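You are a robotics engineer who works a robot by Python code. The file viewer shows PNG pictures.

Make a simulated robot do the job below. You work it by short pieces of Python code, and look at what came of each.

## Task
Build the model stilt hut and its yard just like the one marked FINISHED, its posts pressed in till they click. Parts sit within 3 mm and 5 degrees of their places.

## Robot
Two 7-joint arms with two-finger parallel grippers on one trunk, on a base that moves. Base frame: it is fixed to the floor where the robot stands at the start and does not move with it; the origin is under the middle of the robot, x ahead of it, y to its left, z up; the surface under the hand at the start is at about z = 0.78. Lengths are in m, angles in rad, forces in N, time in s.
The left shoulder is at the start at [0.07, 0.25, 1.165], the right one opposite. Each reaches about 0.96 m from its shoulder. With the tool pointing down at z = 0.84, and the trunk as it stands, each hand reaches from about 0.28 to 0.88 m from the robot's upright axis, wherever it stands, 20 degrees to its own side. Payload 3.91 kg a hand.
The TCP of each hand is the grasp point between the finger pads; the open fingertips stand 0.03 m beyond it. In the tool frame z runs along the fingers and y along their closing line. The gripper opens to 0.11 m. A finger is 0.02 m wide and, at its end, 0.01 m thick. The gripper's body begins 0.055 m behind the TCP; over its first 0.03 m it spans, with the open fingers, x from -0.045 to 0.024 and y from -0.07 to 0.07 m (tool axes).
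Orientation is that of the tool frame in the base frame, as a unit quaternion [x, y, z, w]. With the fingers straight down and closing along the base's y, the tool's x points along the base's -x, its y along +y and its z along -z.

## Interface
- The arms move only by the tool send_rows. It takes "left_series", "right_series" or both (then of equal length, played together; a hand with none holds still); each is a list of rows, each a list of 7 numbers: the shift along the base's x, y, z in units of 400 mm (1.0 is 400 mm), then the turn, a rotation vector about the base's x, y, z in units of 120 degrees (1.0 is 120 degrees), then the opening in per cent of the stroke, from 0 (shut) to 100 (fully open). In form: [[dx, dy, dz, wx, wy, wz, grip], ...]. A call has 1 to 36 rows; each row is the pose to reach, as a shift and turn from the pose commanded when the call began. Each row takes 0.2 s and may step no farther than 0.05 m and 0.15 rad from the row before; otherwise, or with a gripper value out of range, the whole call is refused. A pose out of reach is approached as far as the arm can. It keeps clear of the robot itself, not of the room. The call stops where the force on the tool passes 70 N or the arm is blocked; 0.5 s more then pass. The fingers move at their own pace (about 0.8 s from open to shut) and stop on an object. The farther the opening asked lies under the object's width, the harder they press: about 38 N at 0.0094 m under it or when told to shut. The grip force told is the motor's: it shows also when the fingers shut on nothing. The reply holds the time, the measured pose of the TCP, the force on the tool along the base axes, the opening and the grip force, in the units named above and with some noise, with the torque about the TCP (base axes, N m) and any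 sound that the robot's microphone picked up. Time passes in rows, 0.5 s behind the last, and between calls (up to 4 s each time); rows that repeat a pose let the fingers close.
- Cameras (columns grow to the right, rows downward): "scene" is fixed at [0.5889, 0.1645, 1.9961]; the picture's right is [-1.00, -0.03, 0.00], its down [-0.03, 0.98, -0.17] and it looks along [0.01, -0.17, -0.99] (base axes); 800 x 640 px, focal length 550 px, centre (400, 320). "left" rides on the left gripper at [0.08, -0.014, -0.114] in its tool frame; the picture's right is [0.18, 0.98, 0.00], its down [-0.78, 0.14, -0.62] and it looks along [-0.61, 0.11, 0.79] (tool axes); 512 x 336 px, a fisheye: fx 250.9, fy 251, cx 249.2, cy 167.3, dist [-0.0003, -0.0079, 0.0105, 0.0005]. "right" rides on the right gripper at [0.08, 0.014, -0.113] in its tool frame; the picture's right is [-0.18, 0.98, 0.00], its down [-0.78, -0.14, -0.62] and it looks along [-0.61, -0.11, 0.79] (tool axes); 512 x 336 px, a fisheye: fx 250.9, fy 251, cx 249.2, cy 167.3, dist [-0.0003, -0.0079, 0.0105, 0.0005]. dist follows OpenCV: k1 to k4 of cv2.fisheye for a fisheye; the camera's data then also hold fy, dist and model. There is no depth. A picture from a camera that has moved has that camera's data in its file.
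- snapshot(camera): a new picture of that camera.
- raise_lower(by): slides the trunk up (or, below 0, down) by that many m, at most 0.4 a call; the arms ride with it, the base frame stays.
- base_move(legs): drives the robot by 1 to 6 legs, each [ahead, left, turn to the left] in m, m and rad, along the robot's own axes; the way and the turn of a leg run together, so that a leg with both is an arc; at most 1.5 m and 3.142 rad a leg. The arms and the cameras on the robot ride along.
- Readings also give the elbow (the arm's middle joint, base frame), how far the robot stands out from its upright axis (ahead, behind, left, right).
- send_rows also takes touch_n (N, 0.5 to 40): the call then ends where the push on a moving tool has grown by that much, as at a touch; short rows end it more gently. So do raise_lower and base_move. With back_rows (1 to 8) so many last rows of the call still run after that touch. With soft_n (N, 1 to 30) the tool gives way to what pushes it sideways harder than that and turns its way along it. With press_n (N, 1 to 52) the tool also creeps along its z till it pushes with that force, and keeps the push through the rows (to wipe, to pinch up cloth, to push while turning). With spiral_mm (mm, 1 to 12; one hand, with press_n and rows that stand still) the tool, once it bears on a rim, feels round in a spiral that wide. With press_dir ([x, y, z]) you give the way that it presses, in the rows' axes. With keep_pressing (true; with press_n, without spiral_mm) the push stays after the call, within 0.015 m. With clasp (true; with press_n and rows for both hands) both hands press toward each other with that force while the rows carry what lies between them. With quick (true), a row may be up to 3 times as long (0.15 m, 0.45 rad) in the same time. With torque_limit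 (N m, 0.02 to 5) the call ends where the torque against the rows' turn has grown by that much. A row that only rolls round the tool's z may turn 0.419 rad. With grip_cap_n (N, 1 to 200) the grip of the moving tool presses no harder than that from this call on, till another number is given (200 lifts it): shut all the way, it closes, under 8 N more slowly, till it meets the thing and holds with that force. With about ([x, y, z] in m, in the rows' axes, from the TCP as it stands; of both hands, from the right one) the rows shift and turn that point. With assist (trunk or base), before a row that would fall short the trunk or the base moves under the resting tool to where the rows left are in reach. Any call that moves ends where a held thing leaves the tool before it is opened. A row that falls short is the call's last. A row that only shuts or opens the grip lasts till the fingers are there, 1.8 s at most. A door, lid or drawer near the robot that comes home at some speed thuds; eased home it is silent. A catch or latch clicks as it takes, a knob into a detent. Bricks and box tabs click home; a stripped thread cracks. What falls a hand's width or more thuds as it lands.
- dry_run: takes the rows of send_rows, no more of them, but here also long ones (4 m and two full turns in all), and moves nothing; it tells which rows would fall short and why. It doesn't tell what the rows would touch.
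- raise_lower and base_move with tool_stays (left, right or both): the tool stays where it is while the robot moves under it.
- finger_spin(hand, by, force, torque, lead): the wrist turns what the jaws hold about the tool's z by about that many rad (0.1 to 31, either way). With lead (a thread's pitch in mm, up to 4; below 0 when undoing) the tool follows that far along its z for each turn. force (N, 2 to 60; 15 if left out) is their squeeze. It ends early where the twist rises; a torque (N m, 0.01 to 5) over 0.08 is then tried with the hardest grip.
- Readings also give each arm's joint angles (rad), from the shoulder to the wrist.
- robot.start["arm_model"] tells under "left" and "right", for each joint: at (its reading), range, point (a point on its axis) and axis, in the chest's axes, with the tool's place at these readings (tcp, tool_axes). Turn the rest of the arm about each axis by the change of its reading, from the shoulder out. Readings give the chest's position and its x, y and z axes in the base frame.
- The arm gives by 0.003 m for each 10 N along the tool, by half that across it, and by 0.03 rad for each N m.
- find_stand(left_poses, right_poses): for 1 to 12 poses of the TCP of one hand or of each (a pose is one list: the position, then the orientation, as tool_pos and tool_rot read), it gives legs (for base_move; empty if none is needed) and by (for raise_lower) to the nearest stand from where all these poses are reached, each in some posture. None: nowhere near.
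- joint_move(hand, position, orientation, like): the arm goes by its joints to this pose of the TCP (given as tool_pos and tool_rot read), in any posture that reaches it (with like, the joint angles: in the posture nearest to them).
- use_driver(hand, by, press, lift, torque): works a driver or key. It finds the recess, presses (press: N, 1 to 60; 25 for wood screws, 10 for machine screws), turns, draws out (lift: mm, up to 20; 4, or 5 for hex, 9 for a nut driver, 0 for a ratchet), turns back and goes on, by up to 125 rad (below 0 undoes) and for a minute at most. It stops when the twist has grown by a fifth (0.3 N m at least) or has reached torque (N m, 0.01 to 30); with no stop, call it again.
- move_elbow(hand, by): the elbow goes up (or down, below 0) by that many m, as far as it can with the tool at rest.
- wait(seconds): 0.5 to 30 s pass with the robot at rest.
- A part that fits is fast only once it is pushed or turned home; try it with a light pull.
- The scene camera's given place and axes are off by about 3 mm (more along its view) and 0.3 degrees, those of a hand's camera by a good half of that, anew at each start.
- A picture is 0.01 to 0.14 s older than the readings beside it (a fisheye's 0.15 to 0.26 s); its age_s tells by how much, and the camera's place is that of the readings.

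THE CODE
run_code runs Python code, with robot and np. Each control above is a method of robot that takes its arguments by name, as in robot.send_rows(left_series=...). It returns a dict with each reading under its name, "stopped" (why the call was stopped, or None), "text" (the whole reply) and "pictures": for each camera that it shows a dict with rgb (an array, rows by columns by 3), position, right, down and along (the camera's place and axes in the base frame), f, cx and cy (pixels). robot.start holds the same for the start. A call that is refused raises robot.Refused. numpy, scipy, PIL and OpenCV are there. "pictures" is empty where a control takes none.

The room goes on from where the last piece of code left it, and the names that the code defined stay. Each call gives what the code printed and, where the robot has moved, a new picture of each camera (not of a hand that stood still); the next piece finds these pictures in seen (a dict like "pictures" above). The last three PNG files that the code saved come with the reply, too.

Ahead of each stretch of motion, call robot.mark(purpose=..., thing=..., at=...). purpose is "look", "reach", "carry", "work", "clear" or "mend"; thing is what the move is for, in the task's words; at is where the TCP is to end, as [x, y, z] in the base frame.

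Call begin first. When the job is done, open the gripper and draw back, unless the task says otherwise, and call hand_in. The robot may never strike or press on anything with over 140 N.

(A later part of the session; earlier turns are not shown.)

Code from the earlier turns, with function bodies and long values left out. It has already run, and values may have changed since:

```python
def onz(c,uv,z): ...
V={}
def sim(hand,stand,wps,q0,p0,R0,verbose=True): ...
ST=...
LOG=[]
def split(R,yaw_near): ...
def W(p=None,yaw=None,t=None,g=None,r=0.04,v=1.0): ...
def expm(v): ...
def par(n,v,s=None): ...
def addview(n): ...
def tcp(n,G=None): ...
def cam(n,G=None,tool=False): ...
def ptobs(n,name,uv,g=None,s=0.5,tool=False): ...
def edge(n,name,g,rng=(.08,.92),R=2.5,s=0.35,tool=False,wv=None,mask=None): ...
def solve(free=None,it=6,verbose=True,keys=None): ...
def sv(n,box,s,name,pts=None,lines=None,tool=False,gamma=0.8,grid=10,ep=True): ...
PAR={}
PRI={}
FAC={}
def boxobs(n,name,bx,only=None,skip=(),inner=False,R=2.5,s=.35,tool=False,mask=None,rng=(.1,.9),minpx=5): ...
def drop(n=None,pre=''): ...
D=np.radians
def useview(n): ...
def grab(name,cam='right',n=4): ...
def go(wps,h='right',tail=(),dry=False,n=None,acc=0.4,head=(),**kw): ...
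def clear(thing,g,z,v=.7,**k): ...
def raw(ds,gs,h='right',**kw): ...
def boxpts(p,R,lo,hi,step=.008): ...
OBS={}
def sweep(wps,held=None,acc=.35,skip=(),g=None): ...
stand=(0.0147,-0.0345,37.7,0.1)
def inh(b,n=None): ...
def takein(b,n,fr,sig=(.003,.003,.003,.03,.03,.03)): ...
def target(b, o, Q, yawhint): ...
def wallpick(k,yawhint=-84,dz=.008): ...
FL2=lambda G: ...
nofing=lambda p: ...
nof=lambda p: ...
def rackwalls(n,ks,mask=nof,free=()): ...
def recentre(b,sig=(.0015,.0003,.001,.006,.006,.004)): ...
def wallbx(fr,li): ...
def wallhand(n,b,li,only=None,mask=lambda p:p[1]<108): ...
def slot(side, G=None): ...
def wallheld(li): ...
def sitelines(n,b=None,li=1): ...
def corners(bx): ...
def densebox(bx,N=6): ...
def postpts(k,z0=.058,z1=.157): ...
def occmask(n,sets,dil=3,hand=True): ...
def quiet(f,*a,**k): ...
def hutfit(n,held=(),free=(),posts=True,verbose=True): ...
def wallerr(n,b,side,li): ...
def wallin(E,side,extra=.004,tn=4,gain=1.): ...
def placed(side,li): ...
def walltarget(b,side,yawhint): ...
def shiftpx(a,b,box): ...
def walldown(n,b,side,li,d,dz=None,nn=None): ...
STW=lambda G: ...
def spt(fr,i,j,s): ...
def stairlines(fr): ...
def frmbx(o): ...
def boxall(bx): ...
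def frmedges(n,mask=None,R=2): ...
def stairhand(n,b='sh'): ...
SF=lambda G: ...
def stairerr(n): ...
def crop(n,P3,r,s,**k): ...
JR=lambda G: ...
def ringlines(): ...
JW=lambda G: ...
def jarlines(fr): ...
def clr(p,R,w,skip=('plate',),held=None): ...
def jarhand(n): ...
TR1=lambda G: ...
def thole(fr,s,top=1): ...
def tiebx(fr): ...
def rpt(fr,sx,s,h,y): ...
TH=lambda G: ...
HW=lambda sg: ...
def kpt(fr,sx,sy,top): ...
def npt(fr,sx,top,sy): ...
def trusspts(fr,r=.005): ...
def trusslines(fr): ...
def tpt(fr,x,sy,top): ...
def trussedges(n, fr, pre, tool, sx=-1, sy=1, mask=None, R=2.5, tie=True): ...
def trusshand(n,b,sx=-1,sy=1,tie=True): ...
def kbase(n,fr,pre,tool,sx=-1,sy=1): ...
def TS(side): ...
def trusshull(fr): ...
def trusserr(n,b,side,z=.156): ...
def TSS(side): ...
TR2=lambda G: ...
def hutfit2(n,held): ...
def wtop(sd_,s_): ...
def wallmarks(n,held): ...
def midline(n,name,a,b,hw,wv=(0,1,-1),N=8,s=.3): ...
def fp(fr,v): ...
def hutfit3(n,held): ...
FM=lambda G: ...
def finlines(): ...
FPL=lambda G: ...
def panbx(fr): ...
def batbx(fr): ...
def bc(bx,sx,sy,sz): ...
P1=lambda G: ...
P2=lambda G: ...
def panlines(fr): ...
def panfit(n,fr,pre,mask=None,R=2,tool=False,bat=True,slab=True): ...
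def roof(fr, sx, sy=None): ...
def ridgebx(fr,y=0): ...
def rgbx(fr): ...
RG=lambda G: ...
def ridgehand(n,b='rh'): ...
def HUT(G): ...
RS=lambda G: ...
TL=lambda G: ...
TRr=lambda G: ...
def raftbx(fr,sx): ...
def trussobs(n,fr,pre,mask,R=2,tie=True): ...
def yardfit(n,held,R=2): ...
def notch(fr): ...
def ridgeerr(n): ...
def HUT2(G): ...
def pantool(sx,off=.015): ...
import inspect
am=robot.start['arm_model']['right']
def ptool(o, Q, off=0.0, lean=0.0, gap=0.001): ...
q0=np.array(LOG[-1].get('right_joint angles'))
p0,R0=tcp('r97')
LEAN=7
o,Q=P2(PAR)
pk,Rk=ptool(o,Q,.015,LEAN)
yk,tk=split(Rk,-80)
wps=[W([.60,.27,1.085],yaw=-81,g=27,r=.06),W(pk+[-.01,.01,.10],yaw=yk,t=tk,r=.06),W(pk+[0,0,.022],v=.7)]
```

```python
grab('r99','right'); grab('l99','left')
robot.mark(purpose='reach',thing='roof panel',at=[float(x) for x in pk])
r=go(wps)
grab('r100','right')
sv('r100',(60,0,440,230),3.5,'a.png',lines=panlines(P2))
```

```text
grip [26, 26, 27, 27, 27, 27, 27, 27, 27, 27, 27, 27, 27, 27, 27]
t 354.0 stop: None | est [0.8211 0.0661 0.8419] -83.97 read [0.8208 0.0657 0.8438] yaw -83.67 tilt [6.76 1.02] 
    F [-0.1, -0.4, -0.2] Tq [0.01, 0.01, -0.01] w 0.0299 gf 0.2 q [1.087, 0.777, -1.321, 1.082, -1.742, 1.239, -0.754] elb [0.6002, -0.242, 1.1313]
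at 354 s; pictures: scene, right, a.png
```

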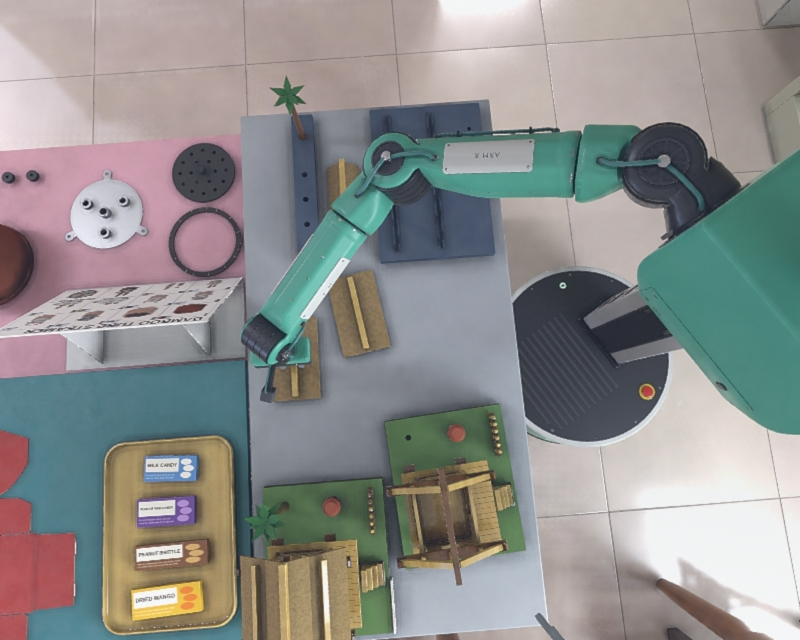

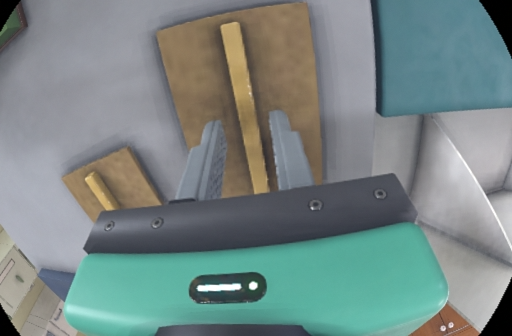

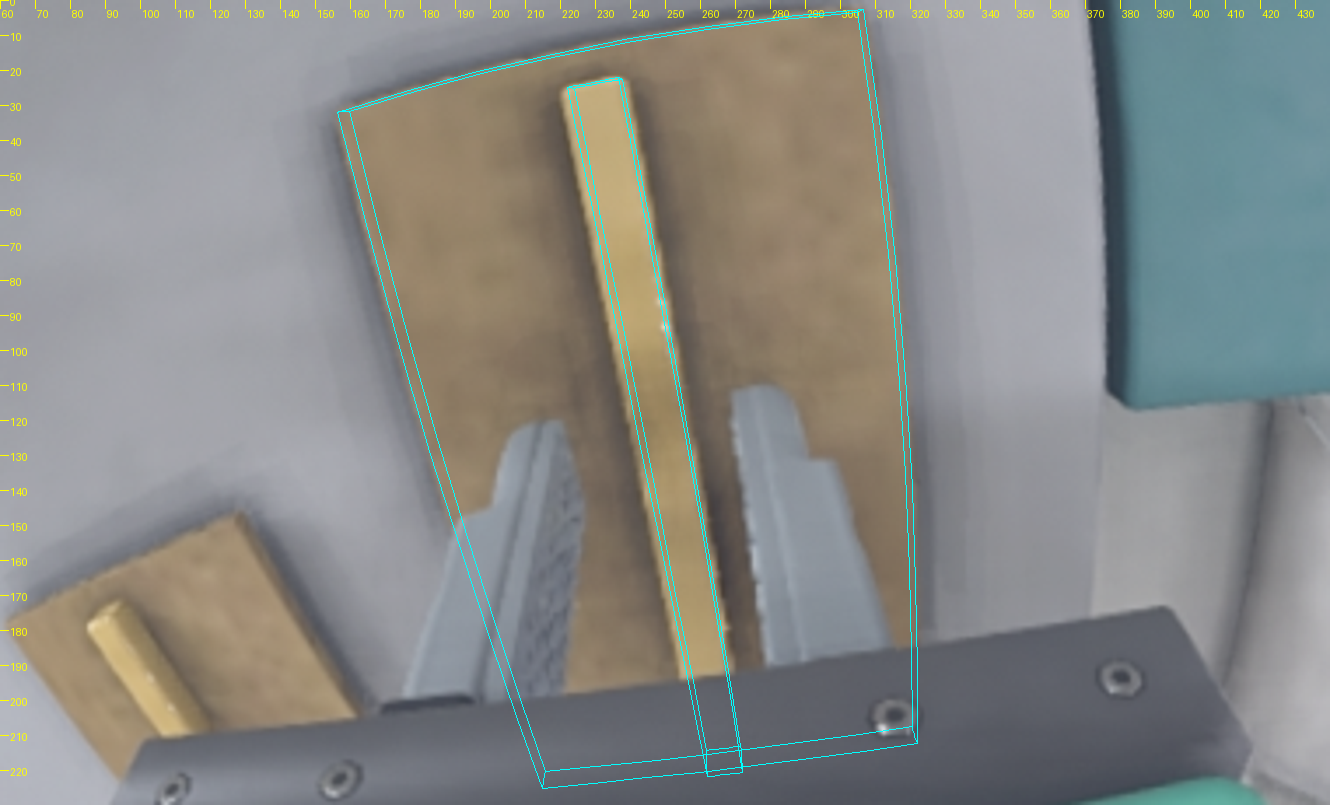

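```python
grab('s39','scene')
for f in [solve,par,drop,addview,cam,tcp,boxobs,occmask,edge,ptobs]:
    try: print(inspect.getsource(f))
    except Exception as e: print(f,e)
print(len(PAR), [k for k in PAR if k.startswith('T:')][-5:])
```

```text
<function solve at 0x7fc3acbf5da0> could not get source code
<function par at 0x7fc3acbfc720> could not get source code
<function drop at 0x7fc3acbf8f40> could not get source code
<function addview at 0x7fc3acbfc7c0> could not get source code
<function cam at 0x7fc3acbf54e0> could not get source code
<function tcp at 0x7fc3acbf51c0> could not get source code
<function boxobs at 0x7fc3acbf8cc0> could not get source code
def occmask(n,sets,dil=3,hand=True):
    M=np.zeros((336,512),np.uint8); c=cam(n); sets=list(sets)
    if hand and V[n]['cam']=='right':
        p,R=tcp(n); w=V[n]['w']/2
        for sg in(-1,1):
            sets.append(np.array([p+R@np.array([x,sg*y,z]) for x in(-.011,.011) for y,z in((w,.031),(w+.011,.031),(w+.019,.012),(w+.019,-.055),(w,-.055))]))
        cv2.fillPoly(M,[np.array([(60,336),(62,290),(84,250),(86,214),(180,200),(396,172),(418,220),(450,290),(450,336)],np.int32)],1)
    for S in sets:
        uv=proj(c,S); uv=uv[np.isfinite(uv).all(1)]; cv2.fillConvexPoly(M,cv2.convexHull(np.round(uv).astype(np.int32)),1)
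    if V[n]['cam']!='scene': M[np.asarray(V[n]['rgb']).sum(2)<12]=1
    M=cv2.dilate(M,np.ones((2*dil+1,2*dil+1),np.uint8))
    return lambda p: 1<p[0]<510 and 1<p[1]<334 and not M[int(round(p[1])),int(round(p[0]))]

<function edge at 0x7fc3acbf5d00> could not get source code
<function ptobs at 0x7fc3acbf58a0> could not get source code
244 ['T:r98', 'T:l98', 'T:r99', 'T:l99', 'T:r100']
at 354 s; pictures: none, as the robot has not moved
```

```python
sv('r100',(145,0,325,70),8,'a.png')
sv('r100',(55,135,175,225),10,'b.png',lines=panlines(P1))
sv('s39',(375,395,535,595),6,'c.png',lines=panlines(roof(HUT2,1))[:12]+panlines(roof(HUT2,-1))[:12])
```

```text
at 354 s; pictures: a.png, b.png, c.png
```

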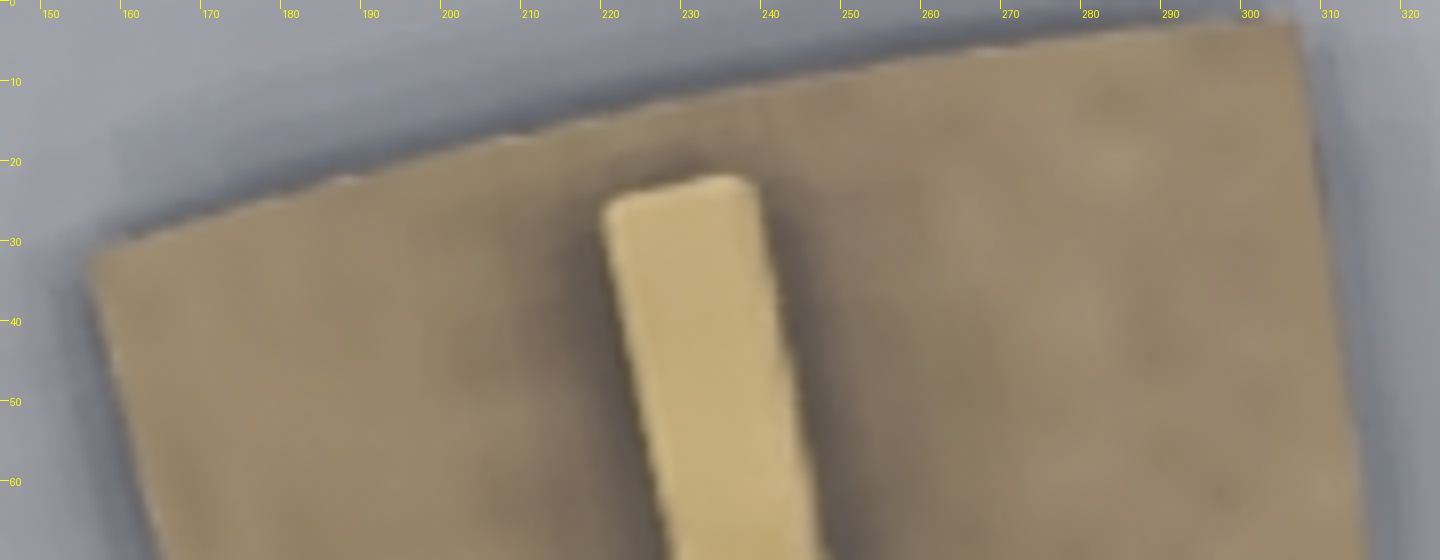

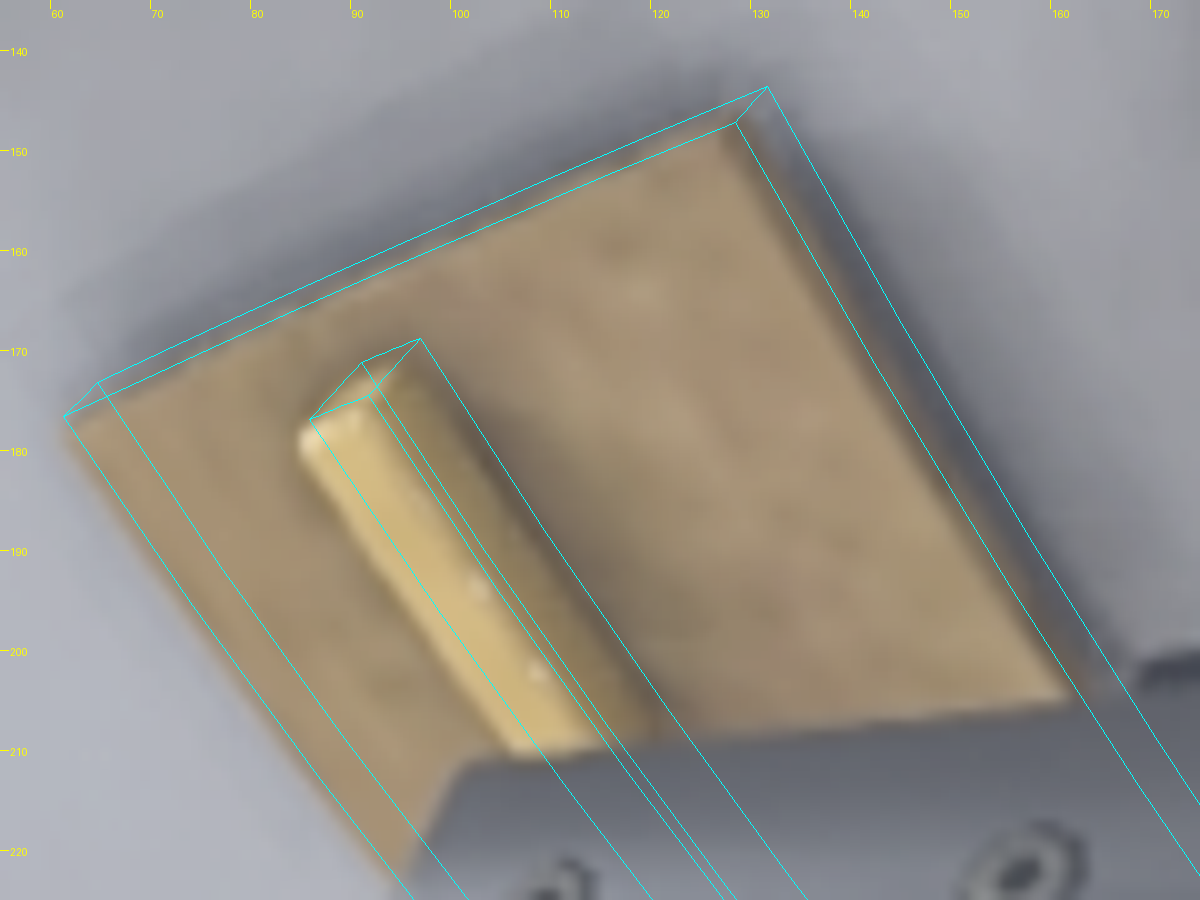

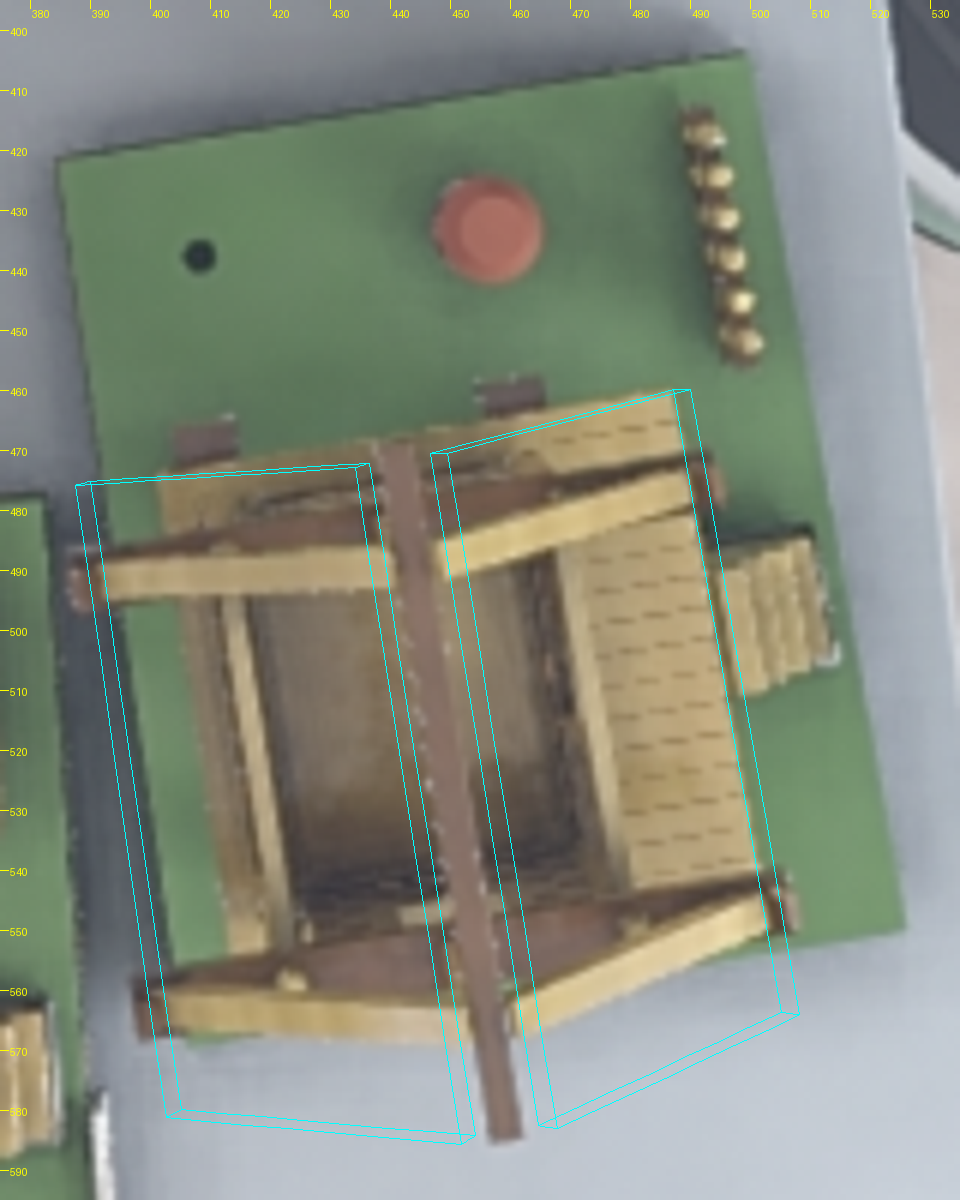

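```python
n='r100'
# where is the batten in the tool frame (from the picture)?
p,R=tcp(n); c=cam(n)
for uv,z in(((156.3,31.5),.786),((306.8,2.0),.786),((220,24.8),.798),((239,21),.798),((253.5,193),.798),((269,192),.798)):
    X=onz(c,uv,z) if True else 0
    X=np.array(X).reshape(-1)[:3]; print(uv,(P2(PAR)[1].T@(X-P2(PAR)[0])).round(4))
print(p,split(R,-84),ST['right']['p'])
```

```text
(156.3, 31.5) [0.0914 0.0537 0.0051]
(306.8, 2.0) [ 0.0913 -0.0533  0.0051]
(220, 24.8) [0.0835 0.0061 0.0171]
(239, 21) [ 0.0835 -0.0062  0.0171]
(253.5, 193) [-0.0491  0.0069  0.0171]
(269, 192) [-0.0501 -0.006   0.0171]
[0.821  0.0656 0.8424] (np.float64(-83.76630301305659), array([0.1182, 0.0189, 0.    ])) [0.8211 0.0661 0.8419]
at 354 s; pictures: none, as the robot has not moved
```

```python
robot.mark(purpose='reach',thing='roof panel',at=[float(pk[0]),float(pk[1]),0.818])
r=go([W(pk+[0,0,-.0045],g=23,v=.11)],touch_n=3)
```

```text
grip [26, 26, 25, 24, 24, 23]
t 355.8 stop: stopped in row 6 (right hand): the force on the tool changed by as much as was asked; the commanded pose now lies on the row's line, as far along as the tool got | est [0.8205 0.0654 0.8223] -83.99 read [0.8205 0.0654 0.8223] yaw -83.99 tilt [6.85 0.93] 
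    F [0.1, 0.4, 0.6] Tq [0.0, -0.03, 0.04] w 0.0258 gf 0.2 q [1.063, 0.754, -1.323, 1.038, -1.745, 1.203, -0.771] elb [0.5946, -0.2327, 1.1204]
   > stopped in row 6 (right hand): the force on the tool changed by as much as was asked; the commanded pose now lies on the row's line, as far along as the tool got
at 356 s; pictures: scene, right
```

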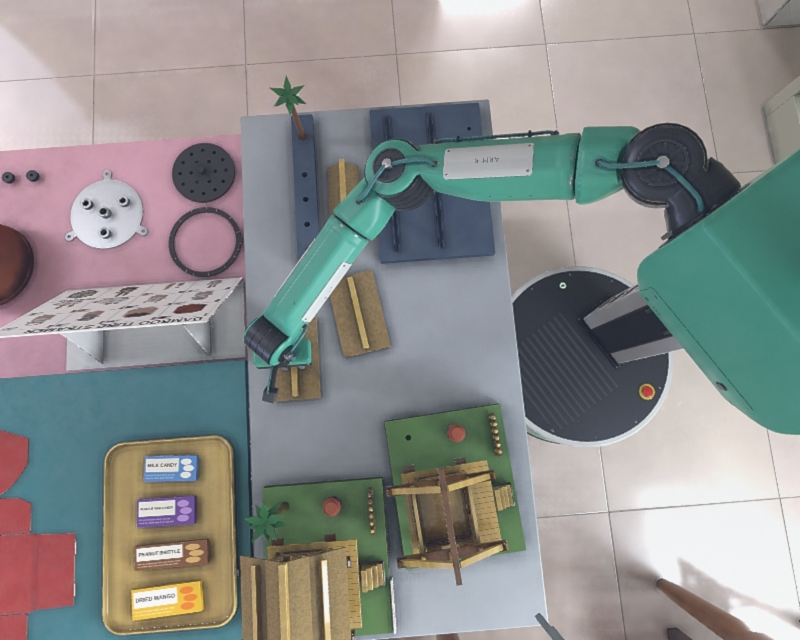

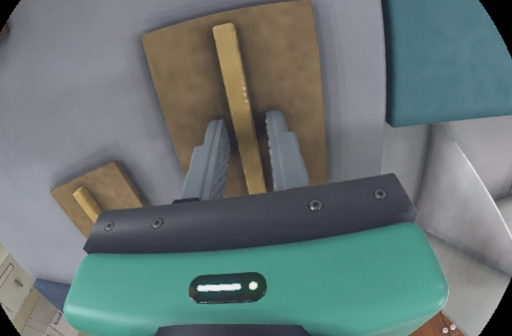

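```python
grab('r101','right')
print(r['text'])
sv('r101',(135,0,335,70),7,'a.png')
sv('r101',(45,150,165,230),10,'b.png')
sv('r101',(170,95,330,205),8,'c.png')
```

```text
t: 355.8
left_tool_pos: [0.3749, 0.5498, 1.0238]
left_tool_rot: [0.395, 0.812, -0.153, 0.402]
left_contact_force: [0.1, -0.3, -0.4]
left_torque: [0.03, 0.02, 0.0]
left_width: 0.1101
left_grip_force: 0.0
left_joint angles: [0.843, 0.831, -0.761, 1.525, 1.85, -1.281, -1.157]
left_elbow: [-0.0846, 0.5649, 1.0875]
right_tool_pos: [0.8205, 0.0654, 0.8223]
right_tool_rot: [0.668, 0.742, 0.039, -0.046]
right_contact_force: [0.1, 0.4, 0.6]
right_torque: [0.0, -0.03, 0.04]
right_width: 0.0258
right_grip_force: 0.2
right_joint angles: [1.063, 0.754, -1.323, 1.038, -1.745, 1.203, -0.771]
right_elbow: [0.5946, -0.2327, 1.1204]
right joints allow a turn about the tool's z of: [3.84, -2.094]
trunk travel left (down, up): [-0.699, 0.241]
robot x, y, heading: [0.0181, -0.0378, 0.657]
stands out: [0.773, 0.29, 0.621, 0.586]
chest position: [0.0193, -0.0335, 1.2651]
chest axes: [[0.7913, 0.6115, -0.004], [-0.6115, 0.7913, 0.0], [0.0032, 0.0025, 1.0]]
stopped in row 6 (right hand): the force on the tool changed by as much as was asked; the commanded pose now lies on the row's line, as far along as the tool got
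at 356 s; pictures: a.png, b.png, c.png
```

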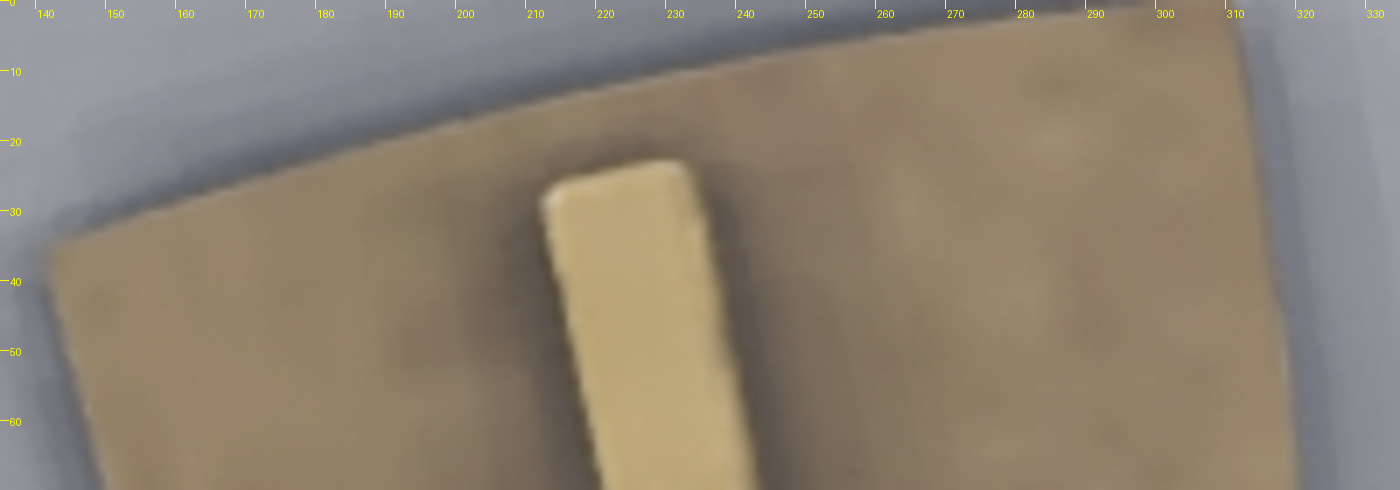

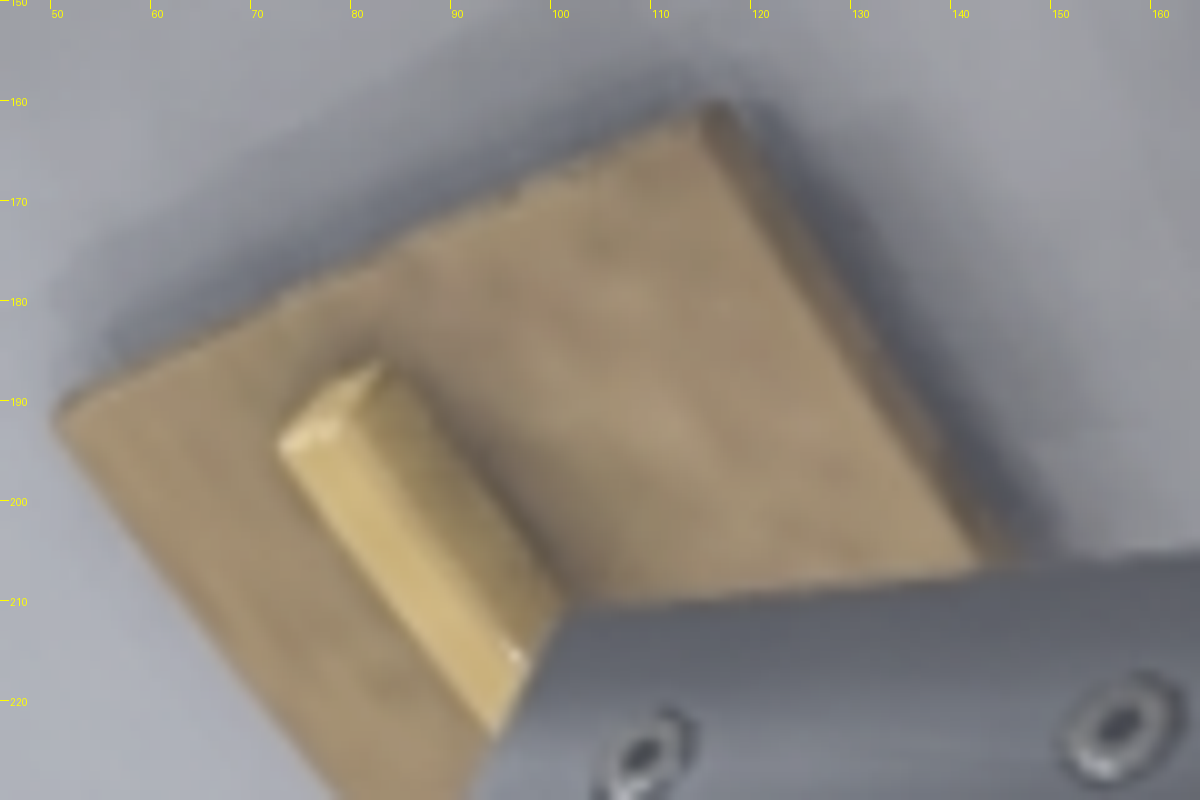

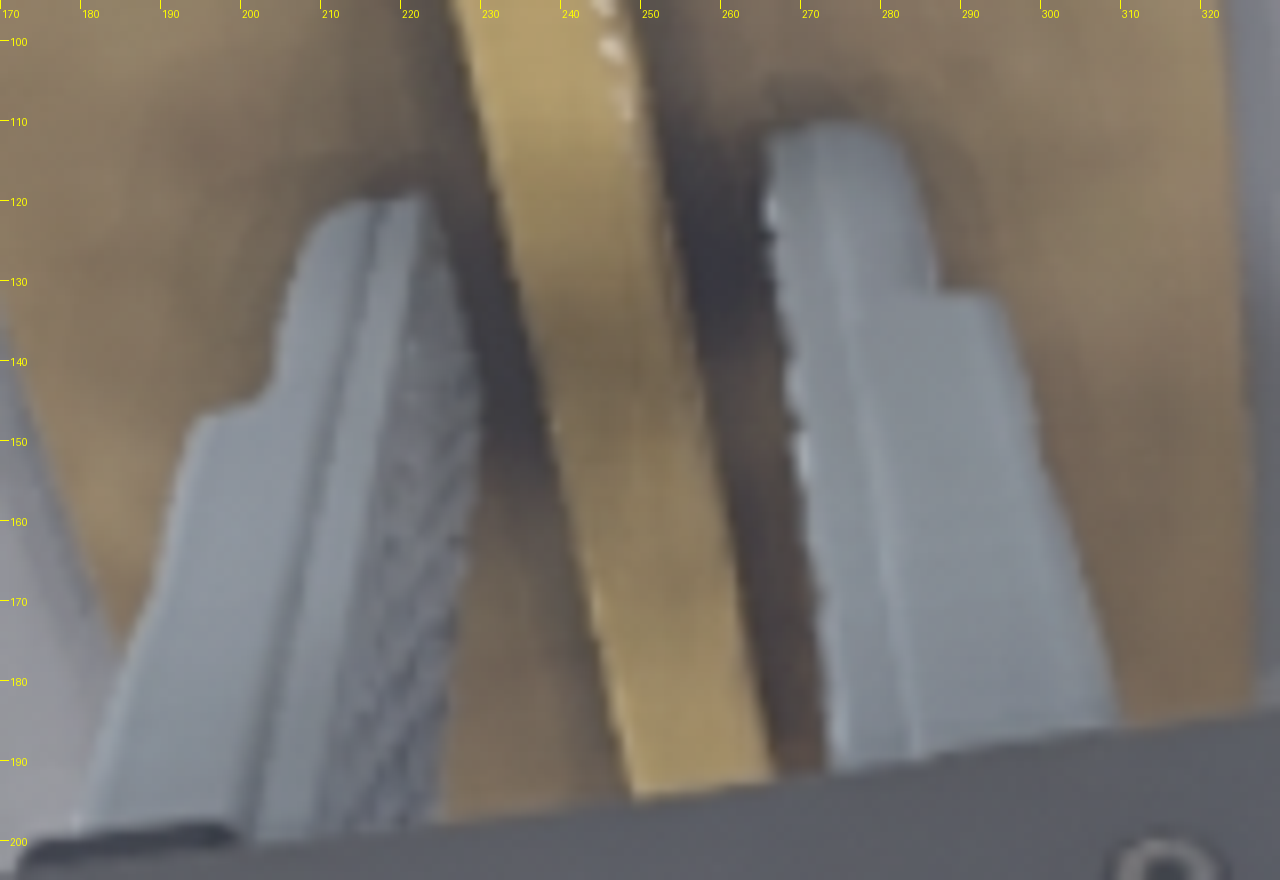

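```python
keys=[k for k in FAC] if isinstance(FAC,dict) else None
print(type(FAC),len(FAC), list(FAC)[-3:] if keys else FAC[-1])
print([k for k in FAC if 'pan' in str(k) or 'p1' in str(k) or 'p2' in str(k)][:60])
print(PRI['pnd'],PRI['pan1'],PRI['pan2'])
```

```text
<class 'dict'> 1119 [('r97', 'plate:y+z+'), ('r97', 'plate:x-z+'), ('r97', 'plate:x+z+')]
[('r10', 'p1hplane'), ('r10', 'p1hF'), ('r10', 'p1hC'), ('r10', 'p1hs-1'), ('r10', 'p1hs+1'), ('r10', 'p1htop'), ('l10', 'p1hs-1'), ('l10', 'p1hs+1'), ('l10', 'p1hl-1'), ('l10', 'p1hl+1'), ('l10', 'p1hC'), ('r14', 'p2hplane'), ('r14', 'p2hz'), ('r14', 'p2hF'), ('r14', 'p2hC'), ('l14', 'p2hs-1'), ('l14', 'p2hs+1'), ('l14', 'p2hl-1'), ('l14', 'p2hl+1'), ('l14', 'p2hC'), ('r15', 'p2iplane'), ('r15', 'p2iz'), ('r15', 'p2iF'), ('r15', 'p2iC'), ('l15', 'p2is-1'), ('l15', 'p2is+1'), ('l15', 'p2il-1'), ('l15', 'p2il+1'), ('l15', 'p2iC'), ('r79', 'trp1'), ('r79', 'trp2'), ('r79', 'trp10'), ('r79', 'trp11'), ('r79', 'trp12'), ('r79', 'trp13'), ('r66', 'trp14'), ('r66', 'trp15'), ('r66', 'trp17'), ('r66', 'trp18'), ('r66', 'trp16'), ('s37', 'pp1'), ('s37', 'pp2'), ('r46', 'pp10'), ('r46', 'pp11'), ('r46', 'pp12'), ('r46', 'pp13'), ('r27', 'pp14')]
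(array([0.092, 0.054, 0.005, 0.083, 0.006, 0.012, 0.   ]), array([0.01 , 0.01 , 0.002, 0.01 , 0.002, 0.005, 0.005])) (array([ 0.68  , -0.05  ,  0.7806,  0.    ,  0.    ,  1.8151]), array([1.    , 1.    , 0.0005, 0.002 , 0.002 , 1.    ])) (array([0.82  , 0.05  , 0.7806, 0.    , 0.    , 1.6232]), array([1.    , 1.    , 0.0005, 0.002 , 0.002 , 1.    ]))
at 356 s; pictures: none, as the robot has not moved
```

```python
pb1,pb2,bb1,bb2=panbx(P1),panbx(P2),batbx(P1),batbx(P2)
for n,L_ in {'r100':[((156.3,31.5),bc(pb2,1,1,1)),((306.8,2.0),bc(pb2,1,-1,1)),((220,24.8),bc(bb2,1,1,1)),((239,21),bc(bb2,1,-1,1)),((126.8,149.2),bc(pb1,1,-1,1)),((129.8,146.2),bc(pb1,1,-1,-1)),((60.8,178.6),bc(pb1,1,1,1)),((84.3,178.6),bc(bb1,1,1,1)),((91.2,176.2),bc(bb1,1,-1,1)),((96,171.0),bc(bb1,1,-1,-1))],
            'r101':[((141.2,36.2),bc(pb2,1,1,1)),((311.3,-.8),bc(pb2,1,-1,1)),((211.8,27),bc(bb2,1,1,1)),((233.2,22),bc(bb2,1,-1,1)),((114.8,162.8),bc(pb1,1,-1,1)),((118,159.6),bc(pb1,1,-1,-1)),((49.8,192),bc(pb1,1,1,1)),((72.2,194.6),bc(bb1,1,1,1)),((79.2,192),bc(bb1,1,-1,1)),((85,185.5),bc(bb1,1,-1,-1))]}.items():
    for j,(uv,g) in enumerate(L_): ptobs(n,f'pq{j}',uv,g,.6)
PRI['pnd']=(np.array([.091,.053,.006,.083,.006,.012,0]),np.array([.01,.01,.002,.01,.002,.005,.0002]))
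solve(free=['pnd','pan1','pan2','T:r100','T:r101'])
print(PAR['pnd'],PAR['pan1'],PAR['pan2'],tcp('r100')[0],tcp('r101')[0])
for n in('r100','r101'): panfit(n,P2,'pn2',mask=occmask(n,[]),R=1.5)
solve(free=['pnd','pan1','pan2','T:r100','T:r101'])
print(PAR['pnd'],PAR['pan1'],PAR['pan2'],tcp('r100')[0],tcp('r101')[0])
p,R=tcp('r101'); o,Q=P2(PAR); print([(Q.T@(p+R@np.array([x,0,.03])-o)).round(4) for x in(-.01,.01)])
sv('r101',(45,0,335,230),4.5,'a.png',lines=panlines(P1)+panlines(P2))
```

```text
factors 35 rms 0.82 worst [(('r46', 'pp8'), 2.2), (('r27', 'pp14'), 1.8), (('r46', 'pp13'), 1.7)]
[ 0.0905  0.0527  0.0079  0.0827  0.0059  0.0102 -0.0001] [ 0.6859 -0.0518  0.7815 -0.0003 -0.0012  1.8335] [ 0.8224  0.0552  0.7811 -0.0002 -0.0007  1.6781] [0.8209 0.0654 0.8422] [0.8221 0.0663 0.8206]
factors 47 rms 0.80 worst [(('r46', 'pp8'), 2.3), (('r27', 'pp14'), 1.8), (('r46', 'pp13'), 1.7), (('r100', 'pq5'), 1.6)]
[ 0.0905  0.0528  0.0079  0.0826  0.0058  0.0101 -0.    ] [ 0.6859 -0.0517  0.7815 -0.0004 -0.0011  1.8333] [ 0.8222  0.0552  0.7812 -0.0001 -0.0002  1.6763] [0.821  0.0654 0.8422] [0.8222 0.0663 0.8205]
[array([ 0.0048, -0.0011,  0.0083]), array([ 0.0246, -0.0012,  0.0107])]
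at 356 s; pictures: a.png
```

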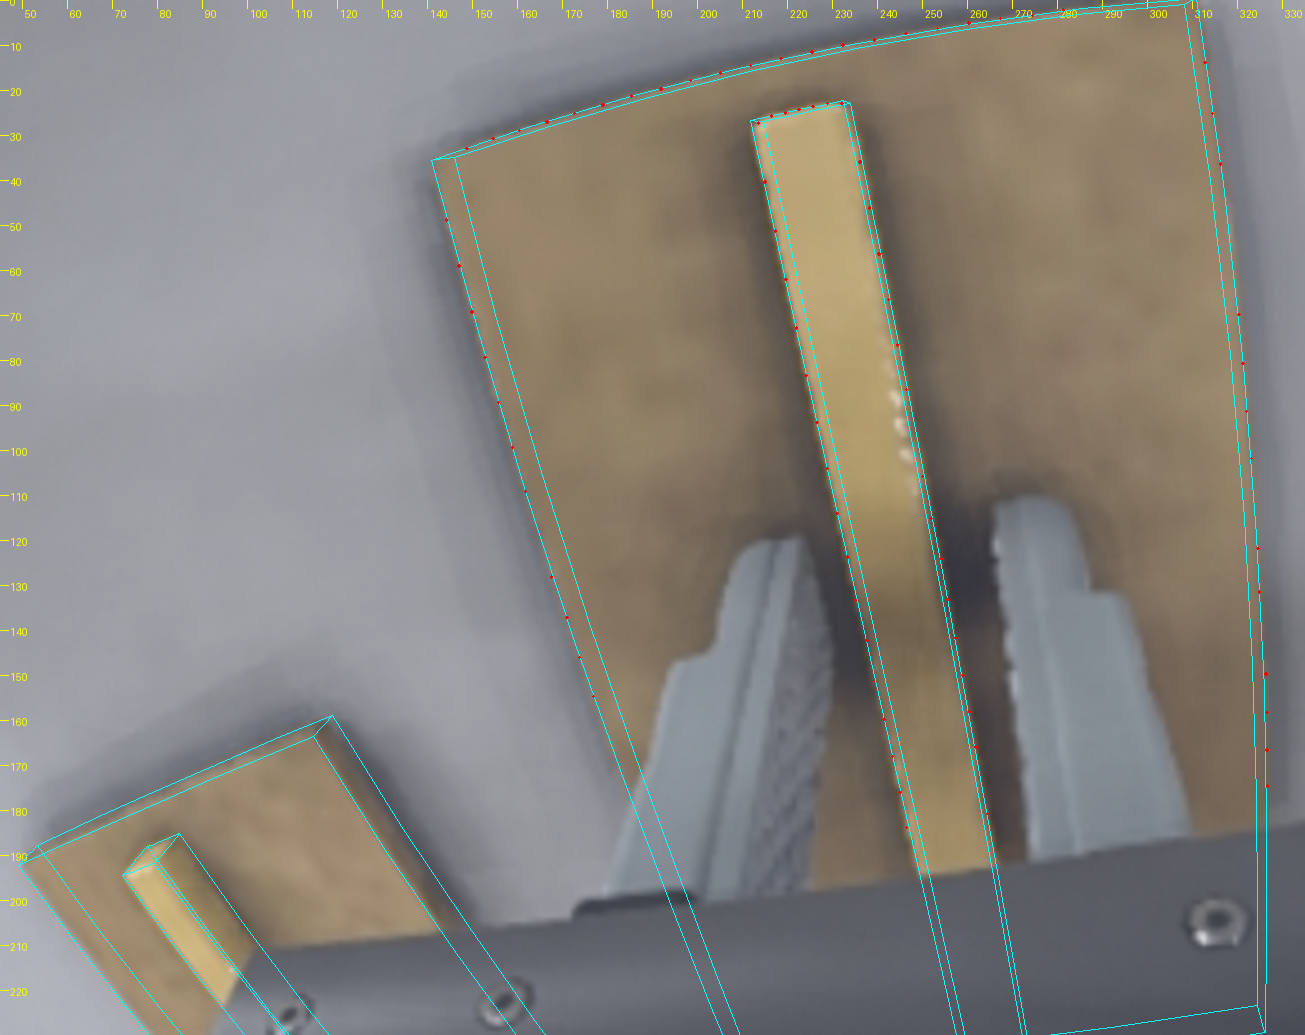

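```python
useview('r101')
r=raw([[0,0,0]],[0])
grab('r102','right')
sv('r102',(45,0,335,230),4.5,'a.png',lines=panlines(P2))
```

```text
t 356.6 stop: None | est [0.8222 0.0663 0.8205] -84.12 read [0.8205 0.0655 0.8223] yaw -83.99 tilt [6.93 1.01] 
    F [-0.1, 1.1, 1.1] Tq [-0.05, -0.02, 0.0] w 0.011 gf 37.8 q [1.063, 0.754, -1.323, 1.038, -1.745, 1.204, -0.771] elb [0.5946, -0.2327, 1.1204]
at 357 s; pictures: scene, right, a.png
```

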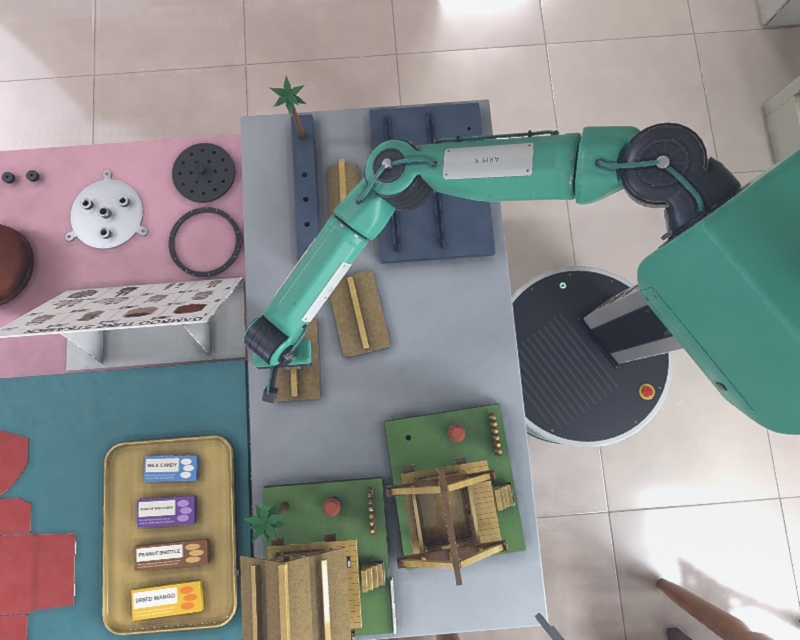

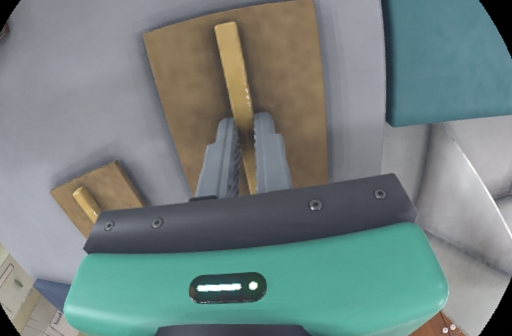

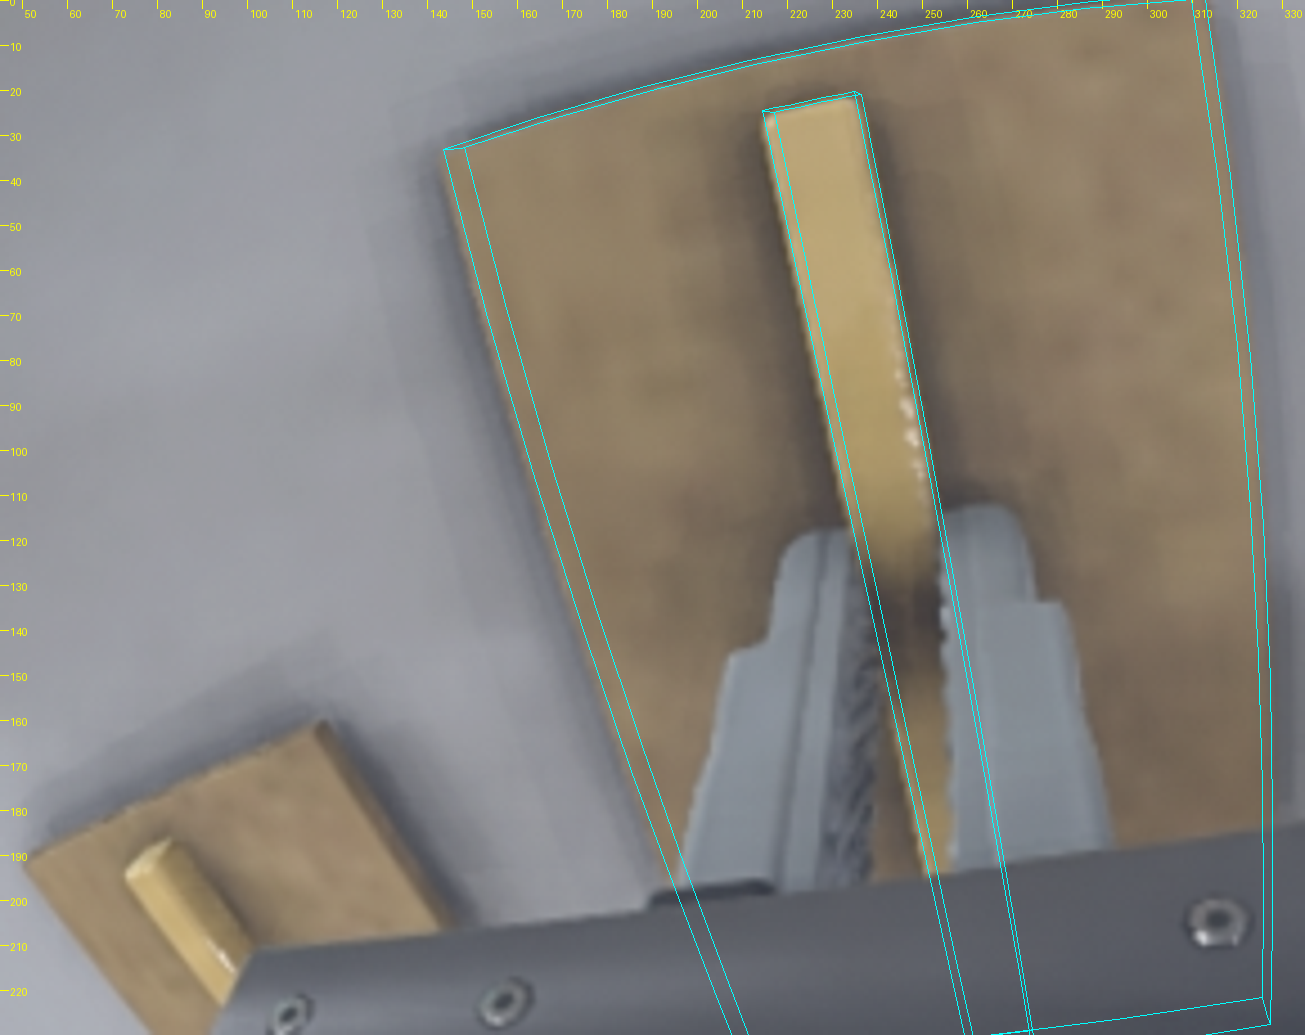

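```python
n='r102'
ptobs(n,'q0',(114.8,162.8),bc(pb1,1,-1,1),.6); ptobs(n,'q1',(49.8,192),bc(pb1,1,1,1),.6); ptobs(n,'q2',(72.2,194.6),bc(bb1,1,1,1),.6)
PAR['T:r102']=PAR['T:r101'].copy() if np.allclose(V['r101']['tp'],V['r102']['tp'],atol=3e-4) else PAR['T:r102']
print(tcp('r101')[0],tcp('r102')[0])
takein('hp2','r102',P2,sig=(.002,.002,.0004,.006,.004,.02))
for R_ in(2.5,1.5):
    panfit(n,inh('hp2'),'hp',mask=occmask(n,[]),R=R_,tool=True); solve(free=['hp2'])
print(PAR['hp2'])
# hut from r99
n='r99'
rid=[OBS['ridge'][:,:3]]
for R_ in(3,1.5):
    yardfit(n,rid,R=R_); 
    m=occmask(n,rid); trussobs(n,TL,'tl',m,R=R_); trussobs(n,TRr,'tr',m,R=R_); solve(free=['T:r99'])
print(tcp(n)[0])
sv('r99',(120,0,370,205),5,'a.png',lines=trusslines(TL)+trusslines(TRr))
print('TL',TL(PAR)[0],'TR',TRr(PAR)[0],'HUT2',HUT2(PAR))
```

```text
[0.8222 0.0663 0.8205] [0.8222 0.0663 0.8205]
hp2 [-0.0158 -0.001   0.0376 -0.0039 -0.1223 -0.0028] [[1.0, -0.0, 0.0], [-0.0, -1.0, -0.0], [0.0, 0.0, -1.0]]
factors 6 rms 0.58 worst []
factors 6 rms 0.72 worst []
[-0.0154 -0.0001  0.0376 -0.0055 -0.1217 -0.0005]
factors 22 rms 2.25 worst [(('r99', 'trt:y+z+'), 6.6), (('r99', 'tlr-1:y-z+'), 4.9), (('r99', 'tlr1:y+z+'), 4.2), (('r99', 'tlt:y-z+'), 3.5), (('r99', 'tlt:y+z-'), 1.9)]
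factors 23 rms 1.28 worst [(('r99', 'tlr1:y+z+'), 3.9), (('r99', 'trr1:y+z+'), 2.3), (('r99', 'tlr-1:y-z+'), 1.8), (('r99', 'tlt:y+z-'), 1.7)]
[0.494  0.3649 1.0755]
TL [0.4843 0.4121 0.9459] TR [0.5073 0.2899 0.9454] HUT2 (array([0.4958, 0.351 , 0.8057]), array([[ 0.9834, -0.1815, -0.    ],
       [ 0.1815,  0.9834,  0.    ],
       [ 0.    , -0.    ,  1.    ]]))
at 357 s; pictures: a.png
```

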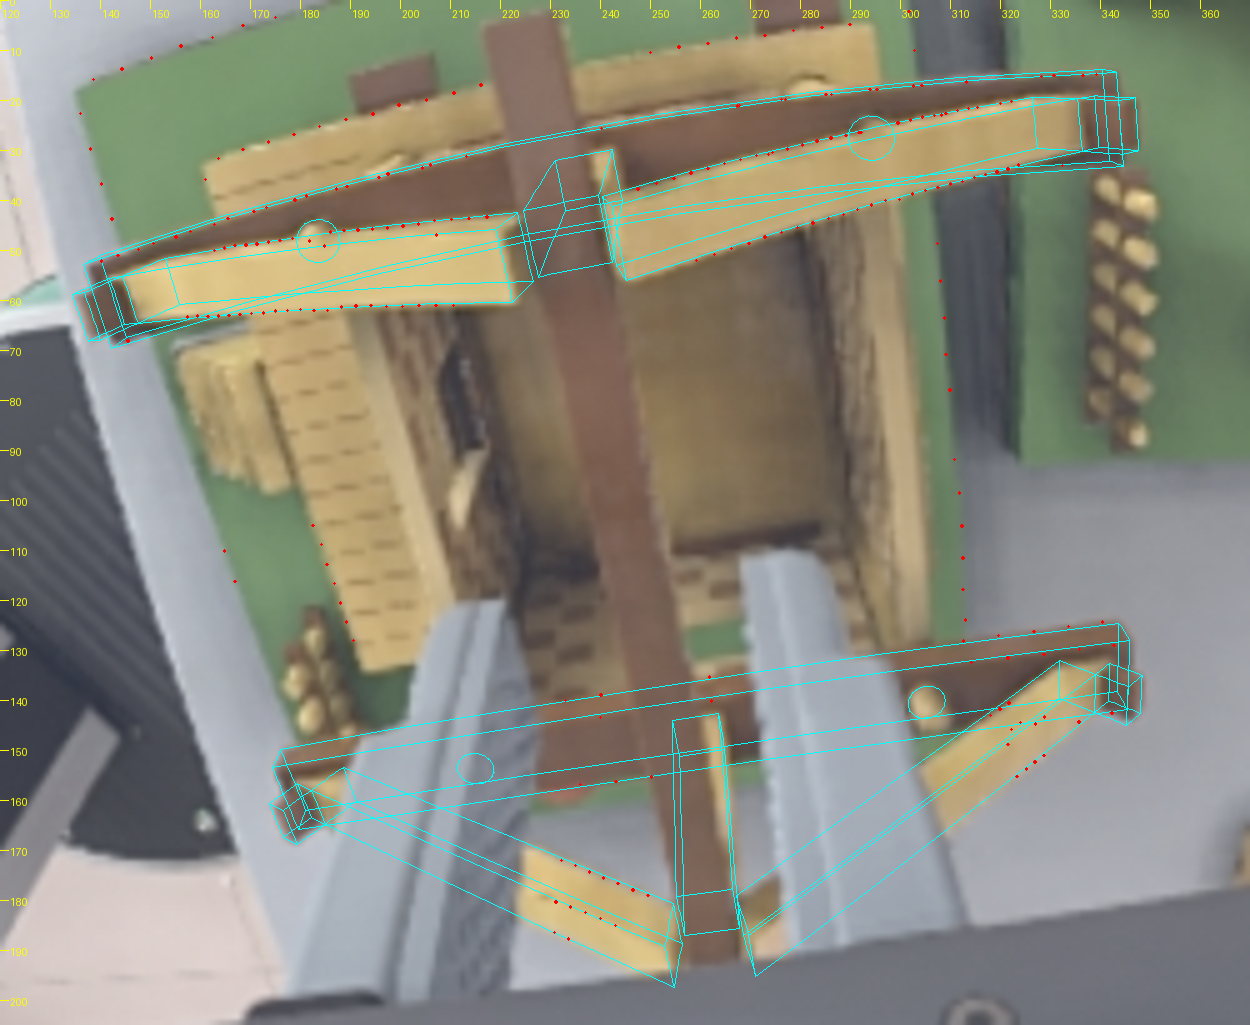

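```python
def heldpan(b):
    x,Rl=inh(b)(PAR); d=PAR['pnd']; return boxpts(x,Rl,np.array([-d[0],-d[1],0]),d[:3].copy())
def roofgoal(sx,up=.0006):
    o,Q=roof(HUT2,sx)(PAR); th=PAR['raf'][0]; return o+HUT2(PAR)[1]@np.array([-sx*np.cos(th),0,np.sin(th)])*up,Q
pt,yt,tt=target('hp2',*roofgoal(1),-80); print(pt,yt,tt)
p=ST['right']['p']; 
wps=[W(p+[0,0,.07],r=.04,v=.7),W([.70,.17,1.05],yaw=(yk+yt)/2,t=tk*.5+tt*.5,r=.08,v=.8),W(pt+[.015,-.04,.055],yaw=yt,t=tt,r=.03,v=.7),W(pt+[0,0,.045],r=.015,v=.5),W(pt+[0,0,.02],v=.35)]
HP=heldpan('hp2'); sweep(wps,HP,acc=.25); go(wps,dry=True,acc=.25,tail=[0])
```

```text
[0.567  0.375  1.0235] -82.10305225274972 [0.0035 0.7092 0.    ]
20 rows; nearest: [((0.014, 19), ('held', 'trussL')), ((0.015, 19), ('held', 'trussR')), ((0.022, 19), ('held', 'ridge')), ((0.036, 19), ('hand', 'finished')), ((0.036, 19), ('held', 'postBL')), ((0.036, 19), ('held', 'postBR')), ((0.042, 0), ('hand', 'board')), ((0.042, 19), ('hand', 'ridge')), ((0.044, 19), ('hand', 'trussL'))]
21 rows: every row is in reach
at 357 s; pictures: scene
```

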